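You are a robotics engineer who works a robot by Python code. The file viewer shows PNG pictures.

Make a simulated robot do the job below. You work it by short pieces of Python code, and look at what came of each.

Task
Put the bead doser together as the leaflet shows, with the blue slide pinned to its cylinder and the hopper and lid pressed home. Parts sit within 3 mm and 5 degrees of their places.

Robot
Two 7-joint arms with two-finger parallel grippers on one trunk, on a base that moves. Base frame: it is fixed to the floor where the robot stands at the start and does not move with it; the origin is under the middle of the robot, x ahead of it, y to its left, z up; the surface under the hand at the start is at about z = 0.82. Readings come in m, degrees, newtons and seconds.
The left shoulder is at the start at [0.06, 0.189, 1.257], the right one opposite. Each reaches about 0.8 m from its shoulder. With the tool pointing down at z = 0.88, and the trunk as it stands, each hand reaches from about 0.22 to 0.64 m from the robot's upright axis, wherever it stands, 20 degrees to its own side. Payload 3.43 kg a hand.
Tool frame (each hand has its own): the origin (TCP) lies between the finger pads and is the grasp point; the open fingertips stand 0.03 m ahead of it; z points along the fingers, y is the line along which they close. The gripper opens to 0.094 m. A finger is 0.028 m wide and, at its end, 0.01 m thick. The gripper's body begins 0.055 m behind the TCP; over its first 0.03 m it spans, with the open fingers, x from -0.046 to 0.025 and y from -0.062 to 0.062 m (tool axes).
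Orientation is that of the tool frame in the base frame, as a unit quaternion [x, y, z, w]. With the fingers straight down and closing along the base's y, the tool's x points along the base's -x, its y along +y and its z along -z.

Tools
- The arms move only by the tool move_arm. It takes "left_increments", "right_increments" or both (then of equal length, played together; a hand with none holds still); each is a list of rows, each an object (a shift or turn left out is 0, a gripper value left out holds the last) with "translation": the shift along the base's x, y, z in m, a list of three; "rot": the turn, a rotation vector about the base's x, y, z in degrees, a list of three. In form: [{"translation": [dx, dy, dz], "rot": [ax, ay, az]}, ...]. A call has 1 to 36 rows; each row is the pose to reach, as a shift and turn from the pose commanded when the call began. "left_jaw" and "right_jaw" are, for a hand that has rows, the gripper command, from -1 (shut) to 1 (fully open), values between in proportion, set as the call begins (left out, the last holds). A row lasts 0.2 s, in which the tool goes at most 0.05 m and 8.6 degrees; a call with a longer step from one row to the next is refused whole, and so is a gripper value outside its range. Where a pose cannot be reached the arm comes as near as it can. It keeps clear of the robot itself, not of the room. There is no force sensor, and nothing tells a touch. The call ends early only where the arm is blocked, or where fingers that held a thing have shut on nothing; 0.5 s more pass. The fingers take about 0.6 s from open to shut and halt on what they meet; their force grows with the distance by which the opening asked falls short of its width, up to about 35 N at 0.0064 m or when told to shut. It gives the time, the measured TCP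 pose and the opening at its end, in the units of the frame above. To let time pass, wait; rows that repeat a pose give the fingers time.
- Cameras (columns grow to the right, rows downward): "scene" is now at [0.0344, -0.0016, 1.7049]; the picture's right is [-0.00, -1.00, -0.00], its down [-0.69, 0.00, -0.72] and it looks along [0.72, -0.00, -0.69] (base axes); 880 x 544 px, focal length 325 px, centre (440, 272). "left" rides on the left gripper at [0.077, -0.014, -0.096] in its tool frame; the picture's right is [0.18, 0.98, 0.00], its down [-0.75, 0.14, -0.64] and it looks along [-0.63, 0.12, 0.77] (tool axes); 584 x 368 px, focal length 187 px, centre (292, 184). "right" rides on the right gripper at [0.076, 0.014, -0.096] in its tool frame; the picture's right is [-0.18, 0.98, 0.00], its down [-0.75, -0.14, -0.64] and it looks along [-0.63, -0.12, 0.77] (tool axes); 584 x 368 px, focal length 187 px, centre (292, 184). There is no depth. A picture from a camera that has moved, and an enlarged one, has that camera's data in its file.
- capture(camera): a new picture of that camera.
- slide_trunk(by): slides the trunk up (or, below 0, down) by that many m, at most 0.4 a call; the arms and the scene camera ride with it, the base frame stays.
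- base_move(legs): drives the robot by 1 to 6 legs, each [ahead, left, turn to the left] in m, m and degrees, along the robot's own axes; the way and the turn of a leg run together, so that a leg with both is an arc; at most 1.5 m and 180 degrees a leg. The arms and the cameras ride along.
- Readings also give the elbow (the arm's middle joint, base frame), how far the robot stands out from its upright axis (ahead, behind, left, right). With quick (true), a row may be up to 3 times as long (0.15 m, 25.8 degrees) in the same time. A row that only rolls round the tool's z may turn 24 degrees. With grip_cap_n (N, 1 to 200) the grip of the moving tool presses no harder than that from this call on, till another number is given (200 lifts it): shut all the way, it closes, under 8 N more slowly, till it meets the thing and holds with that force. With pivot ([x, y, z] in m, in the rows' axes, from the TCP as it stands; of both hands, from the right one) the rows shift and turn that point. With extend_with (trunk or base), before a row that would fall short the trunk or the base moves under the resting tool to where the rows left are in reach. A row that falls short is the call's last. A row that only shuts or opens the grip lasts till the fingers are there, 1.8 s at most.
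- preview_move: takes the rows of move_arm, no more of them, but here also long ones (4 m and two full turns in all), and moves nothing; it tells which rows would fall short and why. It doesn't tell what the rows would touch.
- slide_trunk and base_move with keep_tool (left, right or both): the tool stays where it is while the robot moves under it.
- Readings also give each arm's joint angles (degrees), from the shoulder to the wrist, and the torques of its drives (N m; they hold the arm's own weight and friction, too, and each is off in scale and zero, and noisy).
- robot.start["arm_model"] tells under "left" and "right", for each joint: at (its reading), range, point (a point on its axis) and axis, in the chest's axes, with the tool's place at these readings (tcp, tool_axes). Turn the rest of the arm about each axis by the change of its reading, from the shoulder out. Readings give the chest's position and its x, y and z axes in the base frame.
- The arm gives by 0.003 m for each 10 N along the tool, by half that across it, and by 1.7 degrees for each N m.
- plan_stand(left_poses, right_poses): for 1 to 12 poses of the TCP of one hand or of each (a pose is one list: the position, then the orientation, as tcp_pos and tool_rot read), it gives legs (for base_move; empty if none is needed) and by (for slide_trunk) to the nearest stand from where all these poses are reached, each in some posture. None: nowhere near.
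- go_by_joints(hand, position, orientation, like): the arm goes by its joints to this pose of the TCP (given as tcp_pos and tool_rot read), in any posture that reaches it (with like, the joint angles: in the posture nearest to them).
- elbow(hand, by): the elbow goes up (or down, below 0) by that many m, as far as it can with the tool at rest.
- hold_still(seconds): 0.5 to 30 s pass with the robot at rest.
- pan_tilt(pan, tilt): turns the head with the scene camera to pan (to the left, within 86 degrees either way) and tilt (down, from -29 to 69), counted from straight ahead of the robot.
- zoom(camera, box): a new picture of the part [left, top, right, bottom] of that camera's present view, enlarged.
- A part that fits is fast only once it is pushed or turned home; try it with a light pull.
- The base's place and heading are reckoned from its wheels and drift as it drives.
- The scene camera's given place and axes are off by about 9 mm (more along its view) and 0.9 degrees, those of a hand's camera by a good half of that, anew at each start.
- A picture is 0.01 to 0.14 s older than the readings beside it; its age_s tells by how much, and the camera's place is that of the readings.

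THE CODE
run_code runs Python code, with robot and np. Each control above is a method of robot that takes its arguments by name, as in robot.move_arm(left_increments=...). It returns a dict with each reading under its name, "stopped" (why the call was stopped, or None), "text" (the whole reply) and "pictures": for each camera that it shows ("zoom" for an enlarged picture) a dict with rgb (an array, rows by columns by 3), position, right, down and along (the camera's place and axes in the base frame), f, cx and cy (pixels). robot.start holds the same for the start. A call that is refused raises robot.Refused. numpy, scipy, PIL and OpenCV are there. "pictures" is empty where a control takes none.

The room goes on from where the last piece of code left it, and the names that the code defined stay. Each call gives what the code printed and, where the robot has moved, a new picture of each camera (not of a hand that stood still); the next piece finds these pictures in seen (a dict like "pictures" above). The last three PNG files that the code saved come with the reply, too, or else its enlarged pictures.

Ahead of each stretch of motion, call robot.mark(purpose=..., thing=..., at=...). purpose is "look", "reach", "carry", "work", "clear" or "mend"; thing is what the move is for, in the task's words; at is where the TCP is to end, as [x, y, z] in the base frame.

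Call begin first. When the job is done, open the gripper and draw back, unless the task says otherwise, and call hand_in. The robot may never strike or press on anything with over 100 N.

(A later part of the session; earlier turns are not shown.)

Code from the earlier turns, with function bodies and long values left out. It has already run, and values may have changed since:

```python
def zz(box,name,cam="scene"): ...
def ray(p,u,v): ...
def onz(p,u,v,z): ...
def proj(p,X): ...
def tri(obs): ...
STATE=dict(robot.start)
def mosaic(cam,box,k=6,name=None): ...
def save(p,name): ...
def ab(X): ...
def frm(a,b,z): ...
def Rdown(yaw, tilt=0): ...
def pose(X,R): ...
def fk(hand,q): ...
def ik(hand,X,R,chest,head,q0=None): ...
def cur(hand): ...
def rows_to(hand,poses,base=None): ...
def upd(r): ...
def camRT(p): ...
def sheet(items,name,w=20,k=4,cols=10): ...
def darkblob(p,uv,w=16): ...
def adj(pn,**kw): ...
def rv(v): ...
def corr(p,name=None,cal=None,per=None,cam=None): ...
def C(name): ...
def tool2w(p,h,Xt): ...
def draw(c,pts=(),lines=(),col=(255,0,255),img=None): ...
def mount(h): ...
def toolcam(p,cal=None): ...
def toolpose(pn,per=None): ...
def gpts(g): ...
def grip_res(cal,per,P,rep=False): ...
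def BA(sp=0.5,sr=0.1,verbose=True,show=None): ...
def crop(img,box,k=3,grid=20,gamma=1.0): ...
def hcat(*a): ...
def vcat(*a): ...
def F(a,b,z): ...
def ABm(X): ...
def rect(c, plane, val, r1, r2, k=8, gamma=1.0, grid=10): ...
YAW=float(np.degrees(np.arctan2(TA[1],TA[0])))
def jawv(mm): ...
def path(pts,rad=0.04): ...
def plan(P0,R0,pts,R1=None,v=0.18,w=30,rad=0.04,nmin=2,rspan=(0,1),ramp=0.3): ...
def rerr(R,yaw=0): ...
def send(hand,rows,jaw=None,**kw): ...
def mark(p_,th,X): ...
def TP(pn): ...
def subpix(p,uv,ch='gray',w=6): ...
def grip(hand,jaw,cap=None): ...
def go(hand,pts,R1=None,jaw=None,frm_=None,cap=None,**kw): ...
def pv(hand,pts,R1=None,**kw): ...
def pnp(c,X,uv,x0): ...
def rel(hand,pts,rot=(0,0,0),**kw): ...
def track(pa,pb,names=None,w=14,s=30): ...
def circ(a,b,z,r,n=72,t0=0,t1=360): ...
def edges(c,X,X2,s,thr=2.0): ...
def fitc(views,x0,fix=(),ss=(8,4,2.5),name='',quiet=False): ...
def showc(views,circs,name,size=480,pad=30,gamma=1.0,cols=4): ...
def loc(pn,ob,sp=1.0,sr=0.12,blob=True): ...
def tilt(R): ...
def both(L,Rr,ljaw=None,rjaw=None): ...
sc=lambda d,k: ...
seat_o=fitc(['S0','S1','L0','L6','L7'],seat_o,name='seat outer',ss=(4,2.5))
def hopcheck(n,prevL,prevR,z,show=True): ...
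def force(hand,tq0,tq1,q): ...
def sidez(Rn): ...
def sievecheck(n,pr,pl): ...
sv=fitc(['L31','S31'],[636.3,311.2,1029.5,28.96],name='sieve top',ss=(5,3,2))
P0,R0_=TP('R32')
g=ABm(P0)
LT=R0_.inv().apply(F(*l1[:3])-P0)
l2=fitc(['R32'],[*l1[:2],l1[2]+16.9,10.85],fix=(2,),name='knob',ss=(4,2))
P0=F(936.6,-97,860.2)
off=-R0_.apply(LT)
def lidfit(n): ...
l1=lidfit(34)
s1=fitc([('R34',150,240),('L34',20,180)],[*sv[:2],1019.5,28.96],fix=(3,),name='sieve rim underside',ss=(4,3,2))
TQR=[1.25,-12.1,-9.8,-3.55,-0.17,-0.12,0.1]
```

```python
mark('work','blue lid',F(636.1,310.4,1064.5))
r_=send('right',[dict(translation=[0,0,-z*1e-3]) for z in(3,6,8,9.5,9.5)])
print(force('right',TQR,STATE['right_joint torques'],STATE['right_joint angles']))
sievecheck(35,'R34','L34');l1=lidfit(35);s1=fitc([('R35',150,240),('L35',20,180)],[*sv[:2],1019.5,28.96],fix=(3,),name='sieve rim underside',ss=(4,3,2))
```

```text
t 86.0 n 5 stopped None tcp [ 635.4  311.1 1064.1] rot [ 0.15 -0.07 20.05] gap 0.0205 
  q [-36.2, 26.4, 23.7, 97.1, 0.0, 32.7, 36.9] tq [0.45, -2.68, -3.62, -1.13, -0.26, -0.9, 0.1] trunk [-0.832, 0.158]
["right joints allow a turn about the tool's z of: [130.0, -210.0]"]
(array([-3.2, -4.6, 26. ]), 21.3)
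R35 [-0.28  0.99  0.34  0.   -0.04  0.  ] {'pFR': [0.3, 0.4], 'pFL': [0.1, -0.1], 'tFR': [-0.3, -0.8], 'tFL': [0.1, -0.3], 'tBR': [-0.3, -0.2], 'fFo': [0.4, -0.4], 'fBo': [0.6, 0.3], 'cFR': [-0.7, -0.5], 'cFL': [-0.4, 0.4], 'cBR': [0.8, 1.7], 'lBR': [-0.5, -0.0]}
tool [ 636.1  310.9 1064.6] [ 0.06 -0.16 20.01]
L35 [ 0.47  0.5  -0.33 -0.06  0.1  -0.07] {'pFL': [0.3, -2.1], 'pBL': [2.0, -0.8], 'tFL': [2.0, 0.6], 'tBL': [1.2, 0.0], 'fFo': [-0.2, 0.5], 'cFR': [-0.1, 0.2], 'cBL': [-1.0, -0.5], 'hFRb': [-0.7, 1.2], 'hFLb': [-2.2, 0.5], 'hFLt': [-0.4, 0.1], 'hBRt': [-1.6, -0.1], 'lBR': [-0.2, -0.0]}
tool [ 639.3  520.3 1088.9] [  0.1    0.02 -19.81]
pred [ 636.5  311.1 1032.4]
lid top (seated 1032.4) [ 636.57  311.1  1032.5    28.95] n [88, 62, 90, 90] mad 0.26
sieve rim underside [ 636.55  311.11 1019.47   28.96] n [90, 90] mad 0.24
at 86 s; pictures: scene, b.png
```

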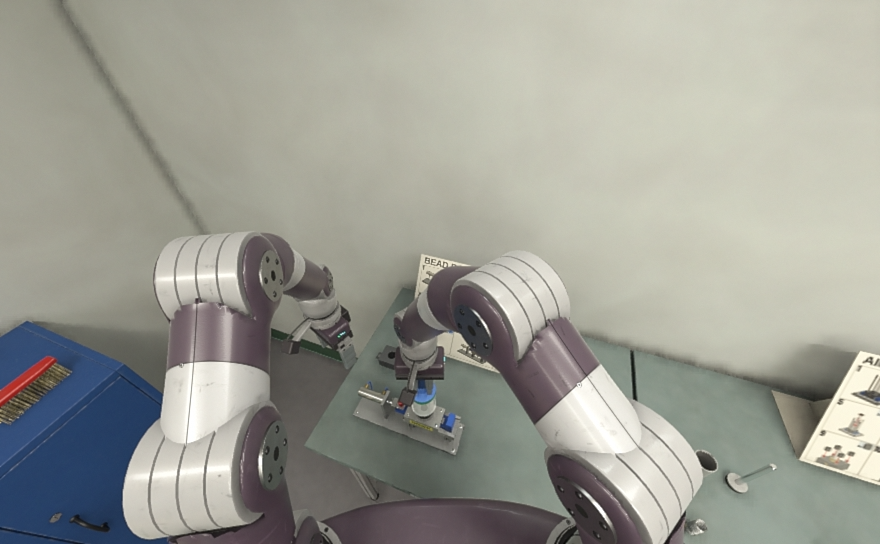

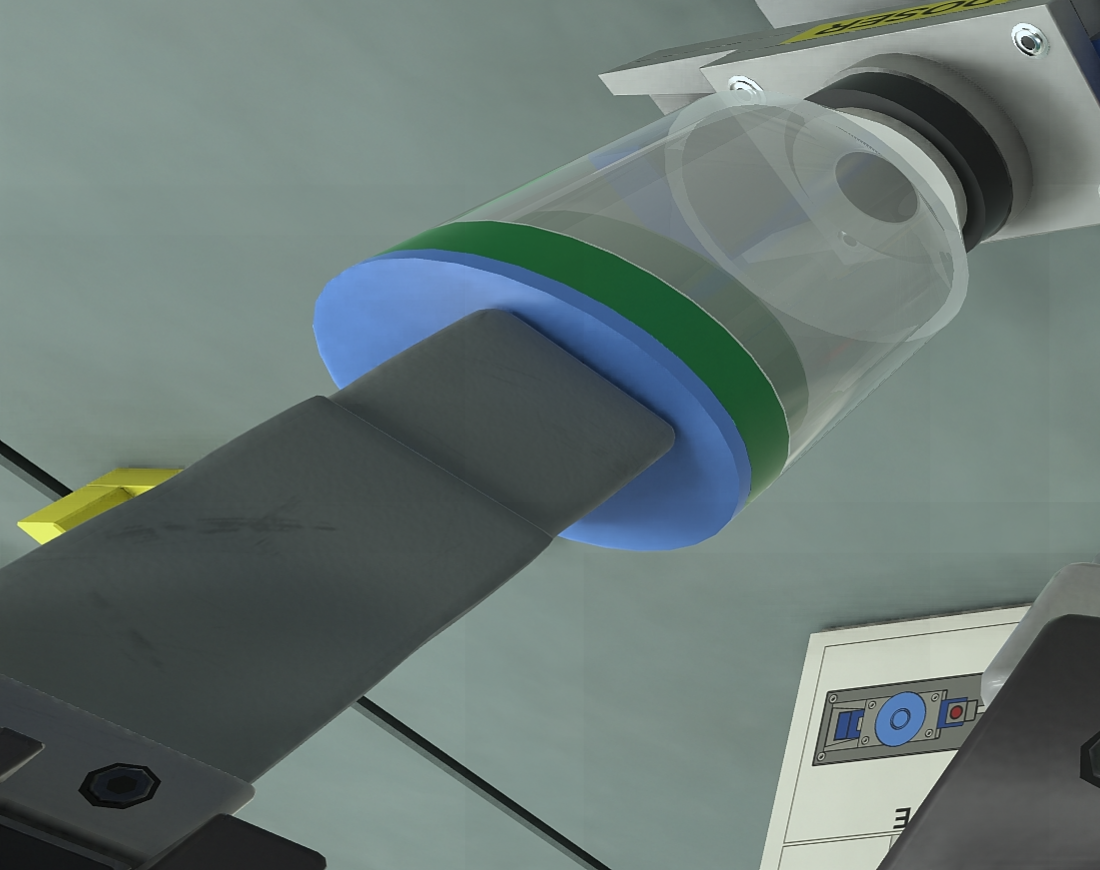

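```python
r_=send('right',[dict(translation=[0,0,z*1e-3]) for z in(4.5,9,11.5,12.5)])
print(force('right',TQR,STATE['right_joint torques'],STATE['right_joint angles']))
sievecheck(36,'R35','L35');l1=lidfit(36);s1=fitc([('R36',150,240),('L36',20,180)],[*l1[:2],l1[2]-13,28.96],fix=(3,),name='sieve rim underside',ss=(4,3,2))
```

```text
t 87.2 n 4 stopped None tcp [ 635.5  311.1 1067.9] rot [-0.    0.   20.05] gap 0.0205 
  q [-36.4, 25.7, 23.6, 97.6, 0.0, 33.0, 37.1] tq [1.37, -11.18, -10.75, -4.18, -0.16, -0.02, 0.09] trunk [-0.832, 0.158]
["right joints allow a turn about the tool's z of: [130.0, -210.0]"]
(array([-2.2, -1.2,  2. ]), -0.2)
R36 [ 0.15  1.23  1.05 -0.01 -0.   -0.02] {'pFR': [0.2, 0.1], 'pFL': [0.1, -0.3], 'tFR': [-0.2, -0.7], 'tFL': [0.1, -0.2], 'tBR': [-0.2, -0.1], 'fFo': [0.3, -0.4], 'fBo': [0.5, 0.4], 'cFR': [-0.4, -0.3], 'cFL': [-0.4, 0.4], 'cBR': [1.0, 1.9], 'lBR': [-0.8, -0.2]}
tool [ 635.7  311.  1067.5] [-0.02 -0.09 20.03]
L36 [ 1.44 -0.62 -1.72 -0.1   0.12 -0.08] {'pFL': [0.3, -1.9], 'pBL': [1.9, -0.8], 'tFL': [2.2, 0.6], 'tBL': [1.6, 0.3], 'fFo': [-0.2, 0.6], 'cFR': [-0.0, 0.2], 'cBL': [-0.8, -0.4], 'hFRb': [-0.5, 1.0], 'hFLb': [-2.5, 0.5], 'hFLt': [-0.8, -0.1], 'hBRt': [-2.1, -0.4], 'lBR': [-0.4, -0.1]}
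tool [ 640.2  521.2 1089.1] [  0.09   0.06 -19.8 ]
pred [ 636.1  311.2 1035.3]
lid top (seated 1032.4) [ 636.16  311.15 1035.42   28.95] n [87, 68, 90, 90] mad 0.50
sieve rim underside [ 636.1   311.19 1022.36   28.96] n [90, 79] mad 0.25
at 87 s; pictures: scene, right, b.png
```

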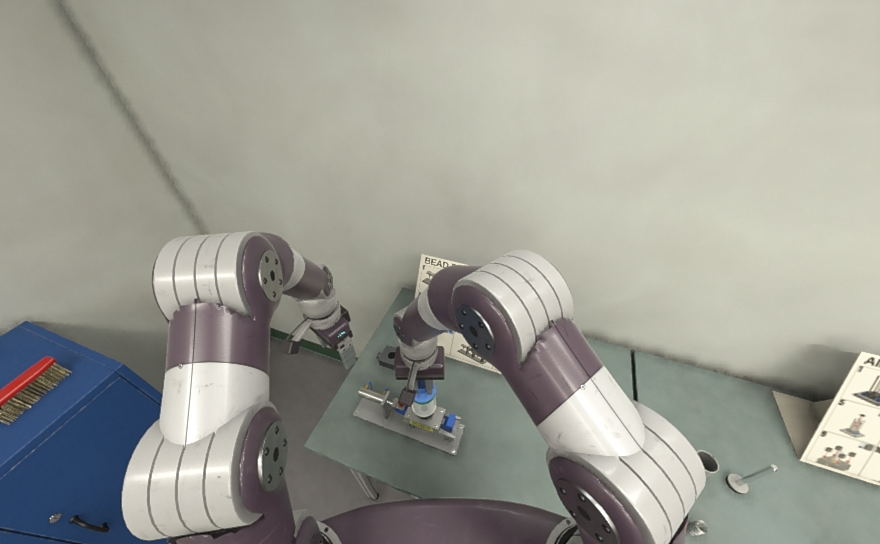

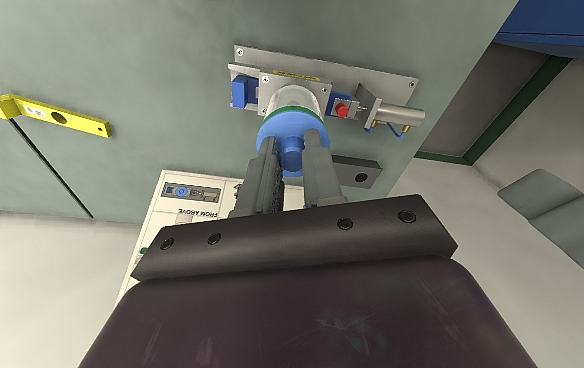

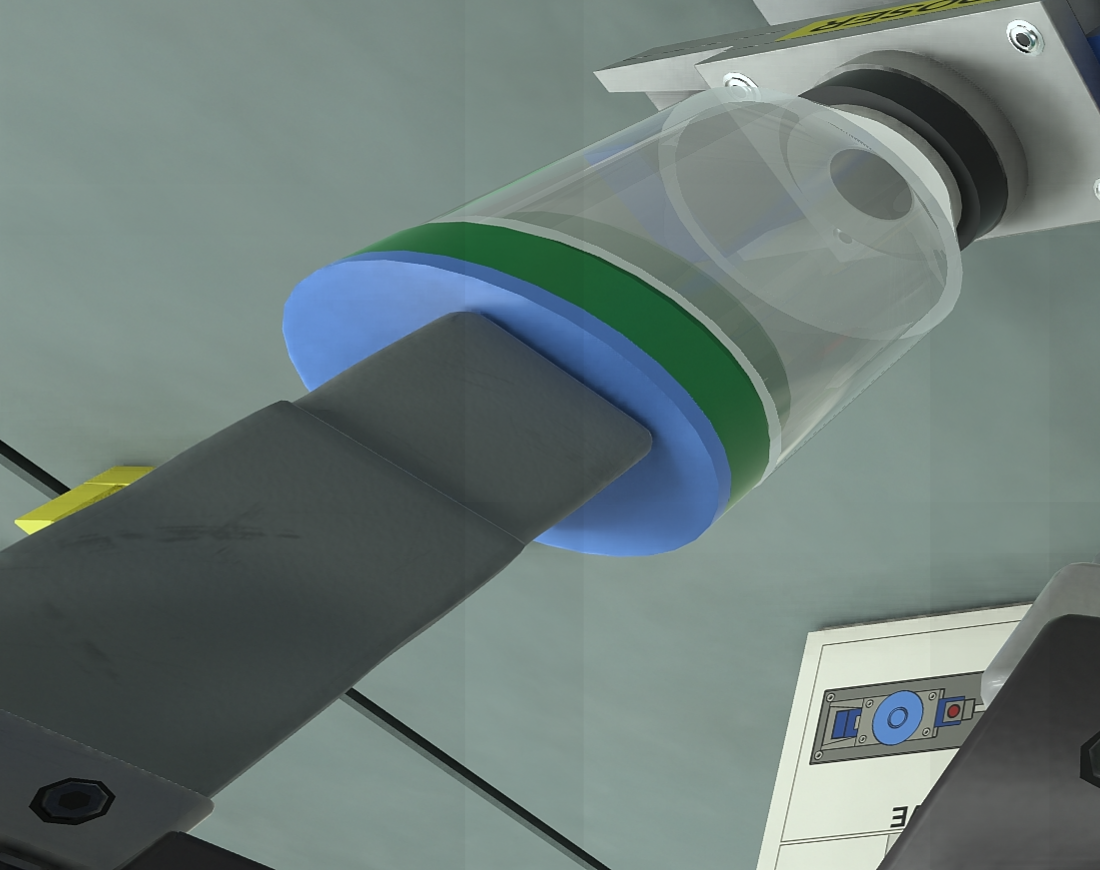

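```python
r_=send('right',[dict(translation=[0,0,-z*1e-3]) for z in(2,3.8,4.3)])
print(force('right',TQR,STATE['right_joint torques'],STATE['right_joint angles']))
mark('clear','blue lid',F(660,100,1110))
r_=grip('right',jawv(36))
P0,R0_=cur('right')
r_=go('right',[P0+[0,0,0.046],F(660,100,1110)],jaw=1,v=0.16,rad=0.022)
m=mosaic('left',[0,20,330,240],k=6,name='L37');loc('L37',track('L28','L37'),blob=False);save(m['rgb'][150:1150,150:1850],'a.png')
m=mosaic('scene',[315,320,640,500],name='S37');loc('S37',track('S1','S37',['pFL','pFR','pBR','tBR','cBR','hFRb','ys','lBR','lBL']));save(m,'b.png')
m=mosaic('right',[330,20,584,230],k=6,name='R37');save(m,'c.png')
print('seat axis',seat_o)
fitc(['L37','S37'],[636.3,311,1032.4,28.95],fix=(3,),name='lid top (1032.4)',ss=(4,3,2))
fitc(['L37','S37'],[636.3,311,1049.3,10.85],fix=(3,),name='lid knob',ss=(4,3,2))
fitc([('L37',20,180),('S37',130,280)],[636.3,311,1019.5,28.96],fix=(3,),name='sieve underside (1019.5)',ss=(4,3,2))
fitc([('L37',20,170),('S37',140,270)],[636.3,311,957.8,28.91],fix=(3,),name='hopper shoulder (957.8)',ss=(4,3,2))
fitc([('L37',40,140)],[636.3,311,934.5,20.94],fix=(2,3),name='bushing',ss=(4,3,2))
fitc(['L37','S37'],[636.5,375.2,924.1,7],fix=(3,),name='pin head (924.2)',ss=(4,3,2))
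```

```text
t 88.1 n 3 stopped None tcp [ 633.5  311.6 1064.2] rot [ 0.15 -0.07 20.05] gap 0.0205 
  q [-36.4, 25.9, 23.9, 97.5, -0.1, 32.4, 37.2] tq [0.36, -10.66, -8.71, -3.02, -0.15, -0.12, 0.11] trunk [-0.832, 0.158]
["right joints allow a turn about the tool's z of: [130.0, -210.0]"]
(array([ 1. , -1.9,  3.8]), 3.5)
t 88.7 n 1 stopped None tcp [ 634.8  309.6 1064.2] rot [ 0.15 -0.07 20.05] gap 0.0355 
  q [-36.5, 25.9, 23.9, 97.6, -0.2, 32.3, 37.3] tq [1.18, -9.49, -8.74, -3.36, -0.1, -0.08, 0.07] trunk [-0.832, 0.158]
["right joints allow a turn about the tool's z of: [130.0, -210.0]"]
t 91.6 n 12 stopped None tcp [ 660.2  100.3 1108.3] rot [-0.    0.   20.05] gap 0.094 
  q [-5.6, 1.5, 28.7, 123.9, 0.0, 25.8, 6.3] tq [0.99, -6.84, -8.46, -3.14, -0.26, -0.08, 0.12] trunk [-0.832, 0.158]
["right joints allow a turn about the tool's z of: [160.0, -170.0]"]
L37 [ 1.42 -0.24 -0.63  0.05  0.07 -0.05] {'pFL': [0.5, -1.8], 'pBL': [2.0, -0.6], 'tFL': [2.7, 1.2], 'tBL': [1.7, 0.3], 'fFo': [-0.4, 0.5], 'cFR': [-0.7, 0.1], 'cBL': [-0.9, -0.4], 'hFRb': [-0.2, 0.8], 'hFLb': [-2.4, 0.3], 'hFLt': [-0.6, 0.0], 'hBRt': [-1.7, -0.6], 'yb': [0.6, -0.2], 'lBR': [-1.0, -0.2]}
tool [ 640.3  520.5 1088.8] [  0.13   0.01 -19.76]
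S37 [ 0.06 -0.12 -0.09 -0.   -0.    0.02] {'pFL': [-0.3, -0.0], 'pFR': [0.1, -0.2], 'pBR': [-0.1, -0.2], 'tBR': [-0.0, -0.3], 'hFRb': [0.4, 0.4], 'ys': [-0.2, -0.0], 'lBL': [-0.1, -0.1], 'cBR': [0.2, 0.4]}
seat axis [635.9792 310.5872 922.4928  21.9619]
lid top (1032.4) [ 636.57  311.09 1032.59   28.95] n [78, 90] mad 0.25
lid knob [ 636.49  311.03 1049.46   10.85] n [65, 81] mad 0.47
sieve underside (1019.5) [ 636.55  311.15 1019.57   28.96] n [90, 89] mad 0.23
hopper shoulder (957.8) [636.38 310.85 958.36  28.91] n [87, 90] mad 0.30
bushing [636.43 310.93 934.5   20.94] n [87] mad 0.01
pin head (924.2) [636.63 374.84 923.7    7.  ] n [89, 90] mad 0.20
at 92 s; pictures: scene, right, a.png, b.png, c.png
```

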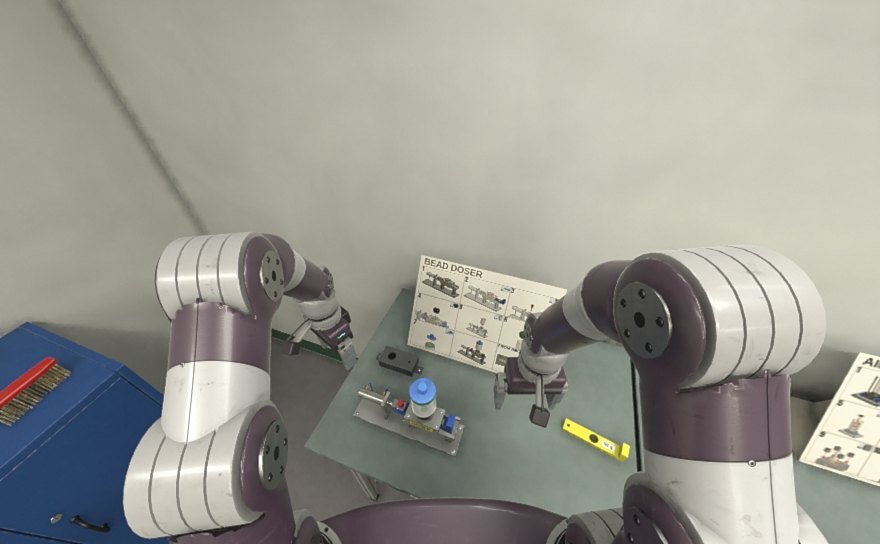

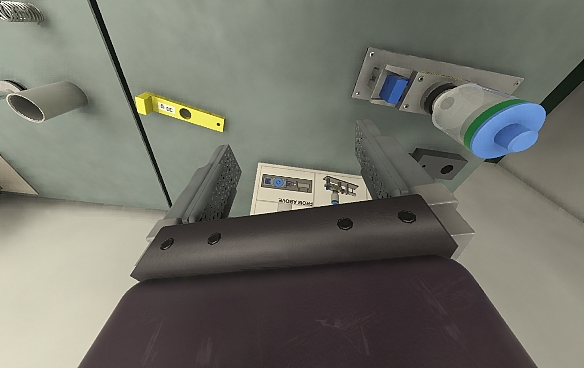

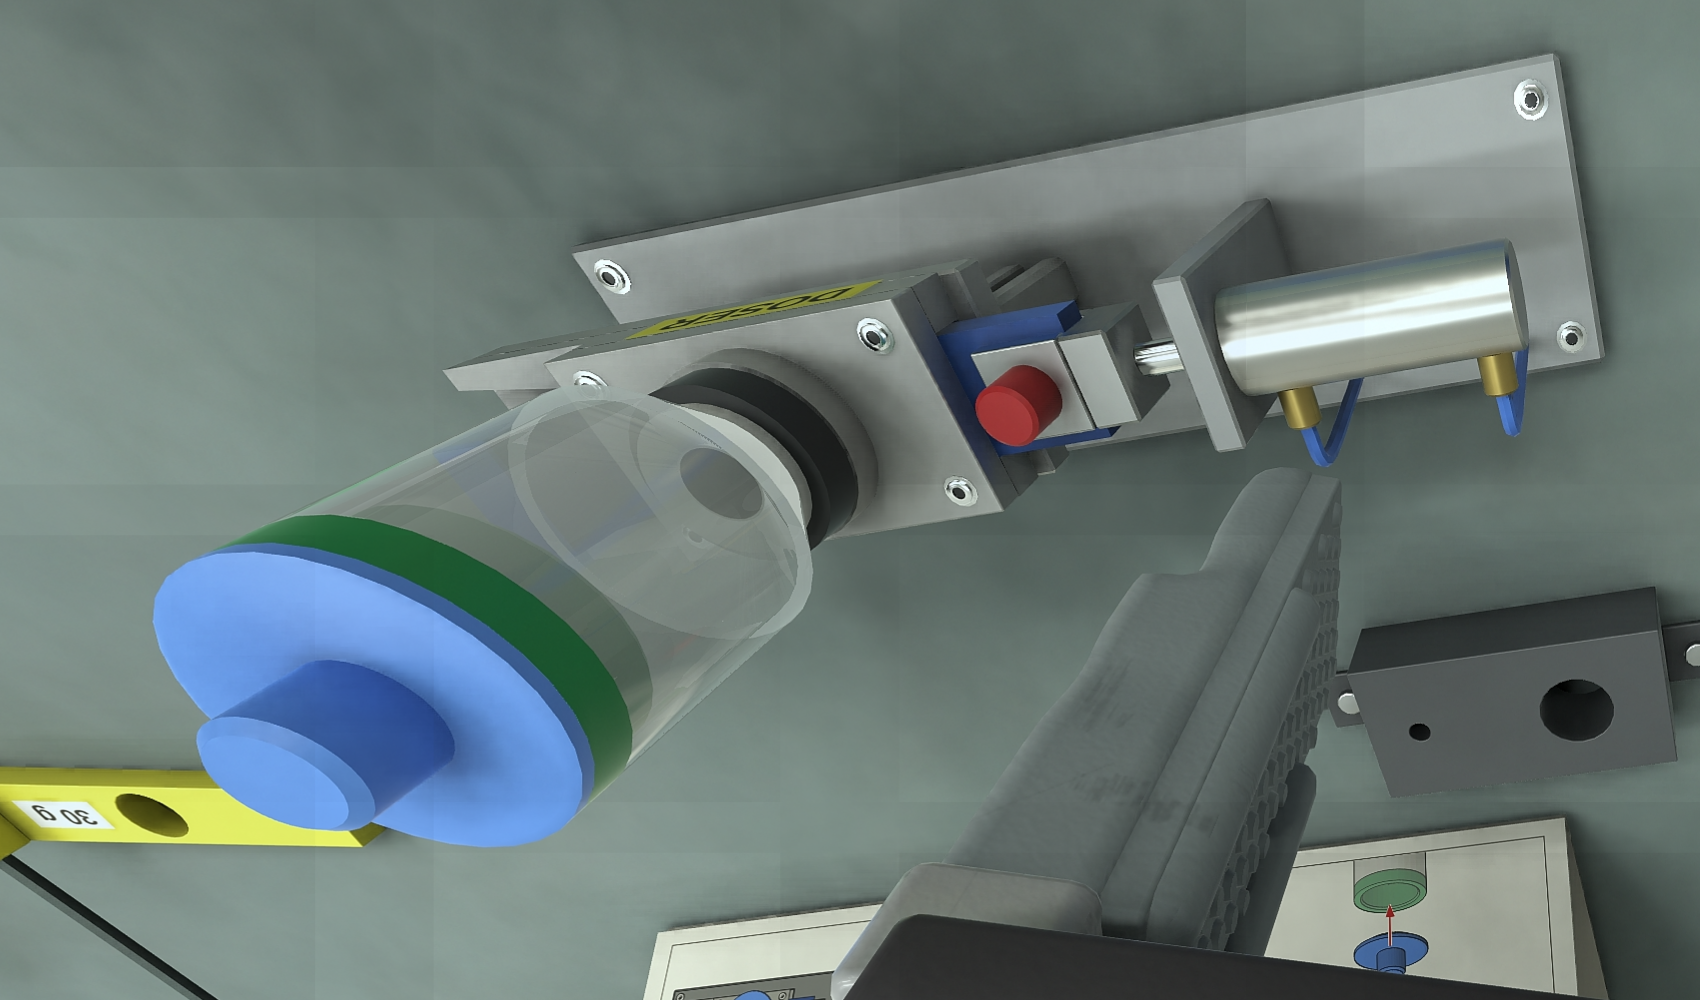

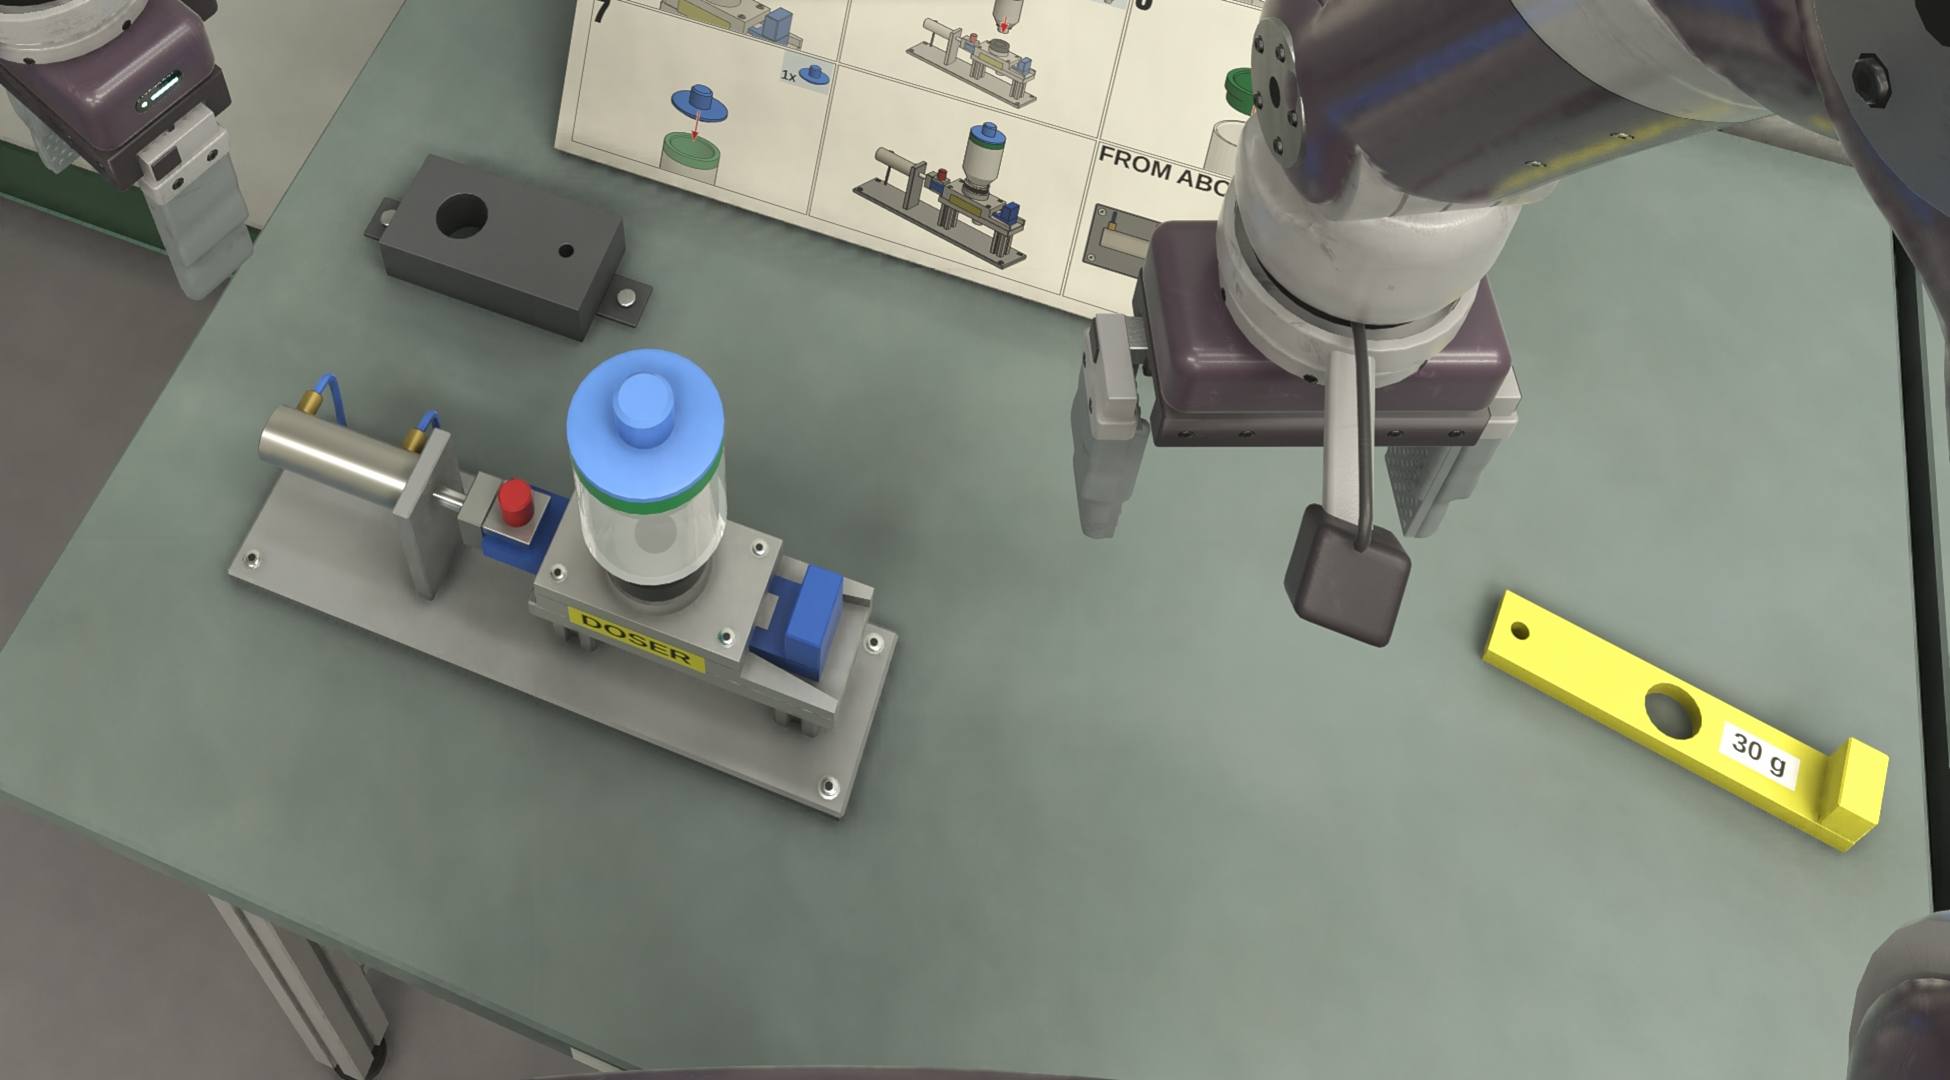

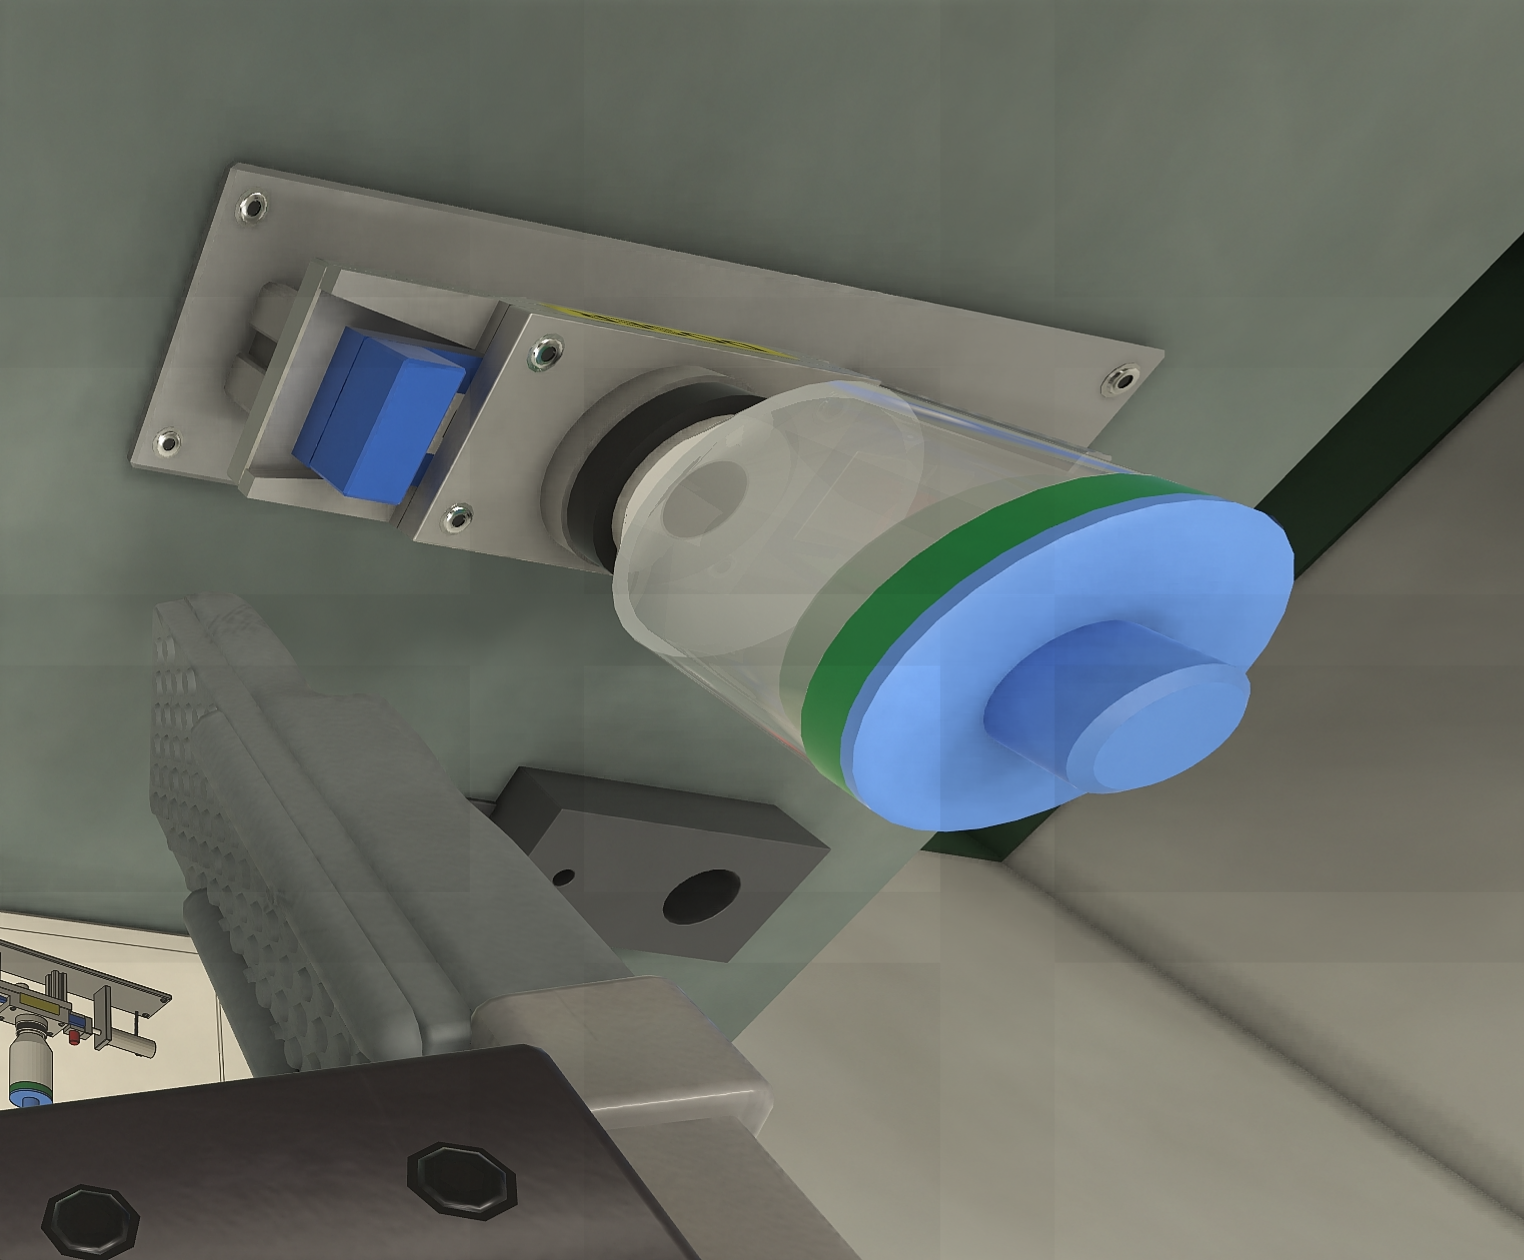

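Request:
hand_in()

```text
Handed in.
```

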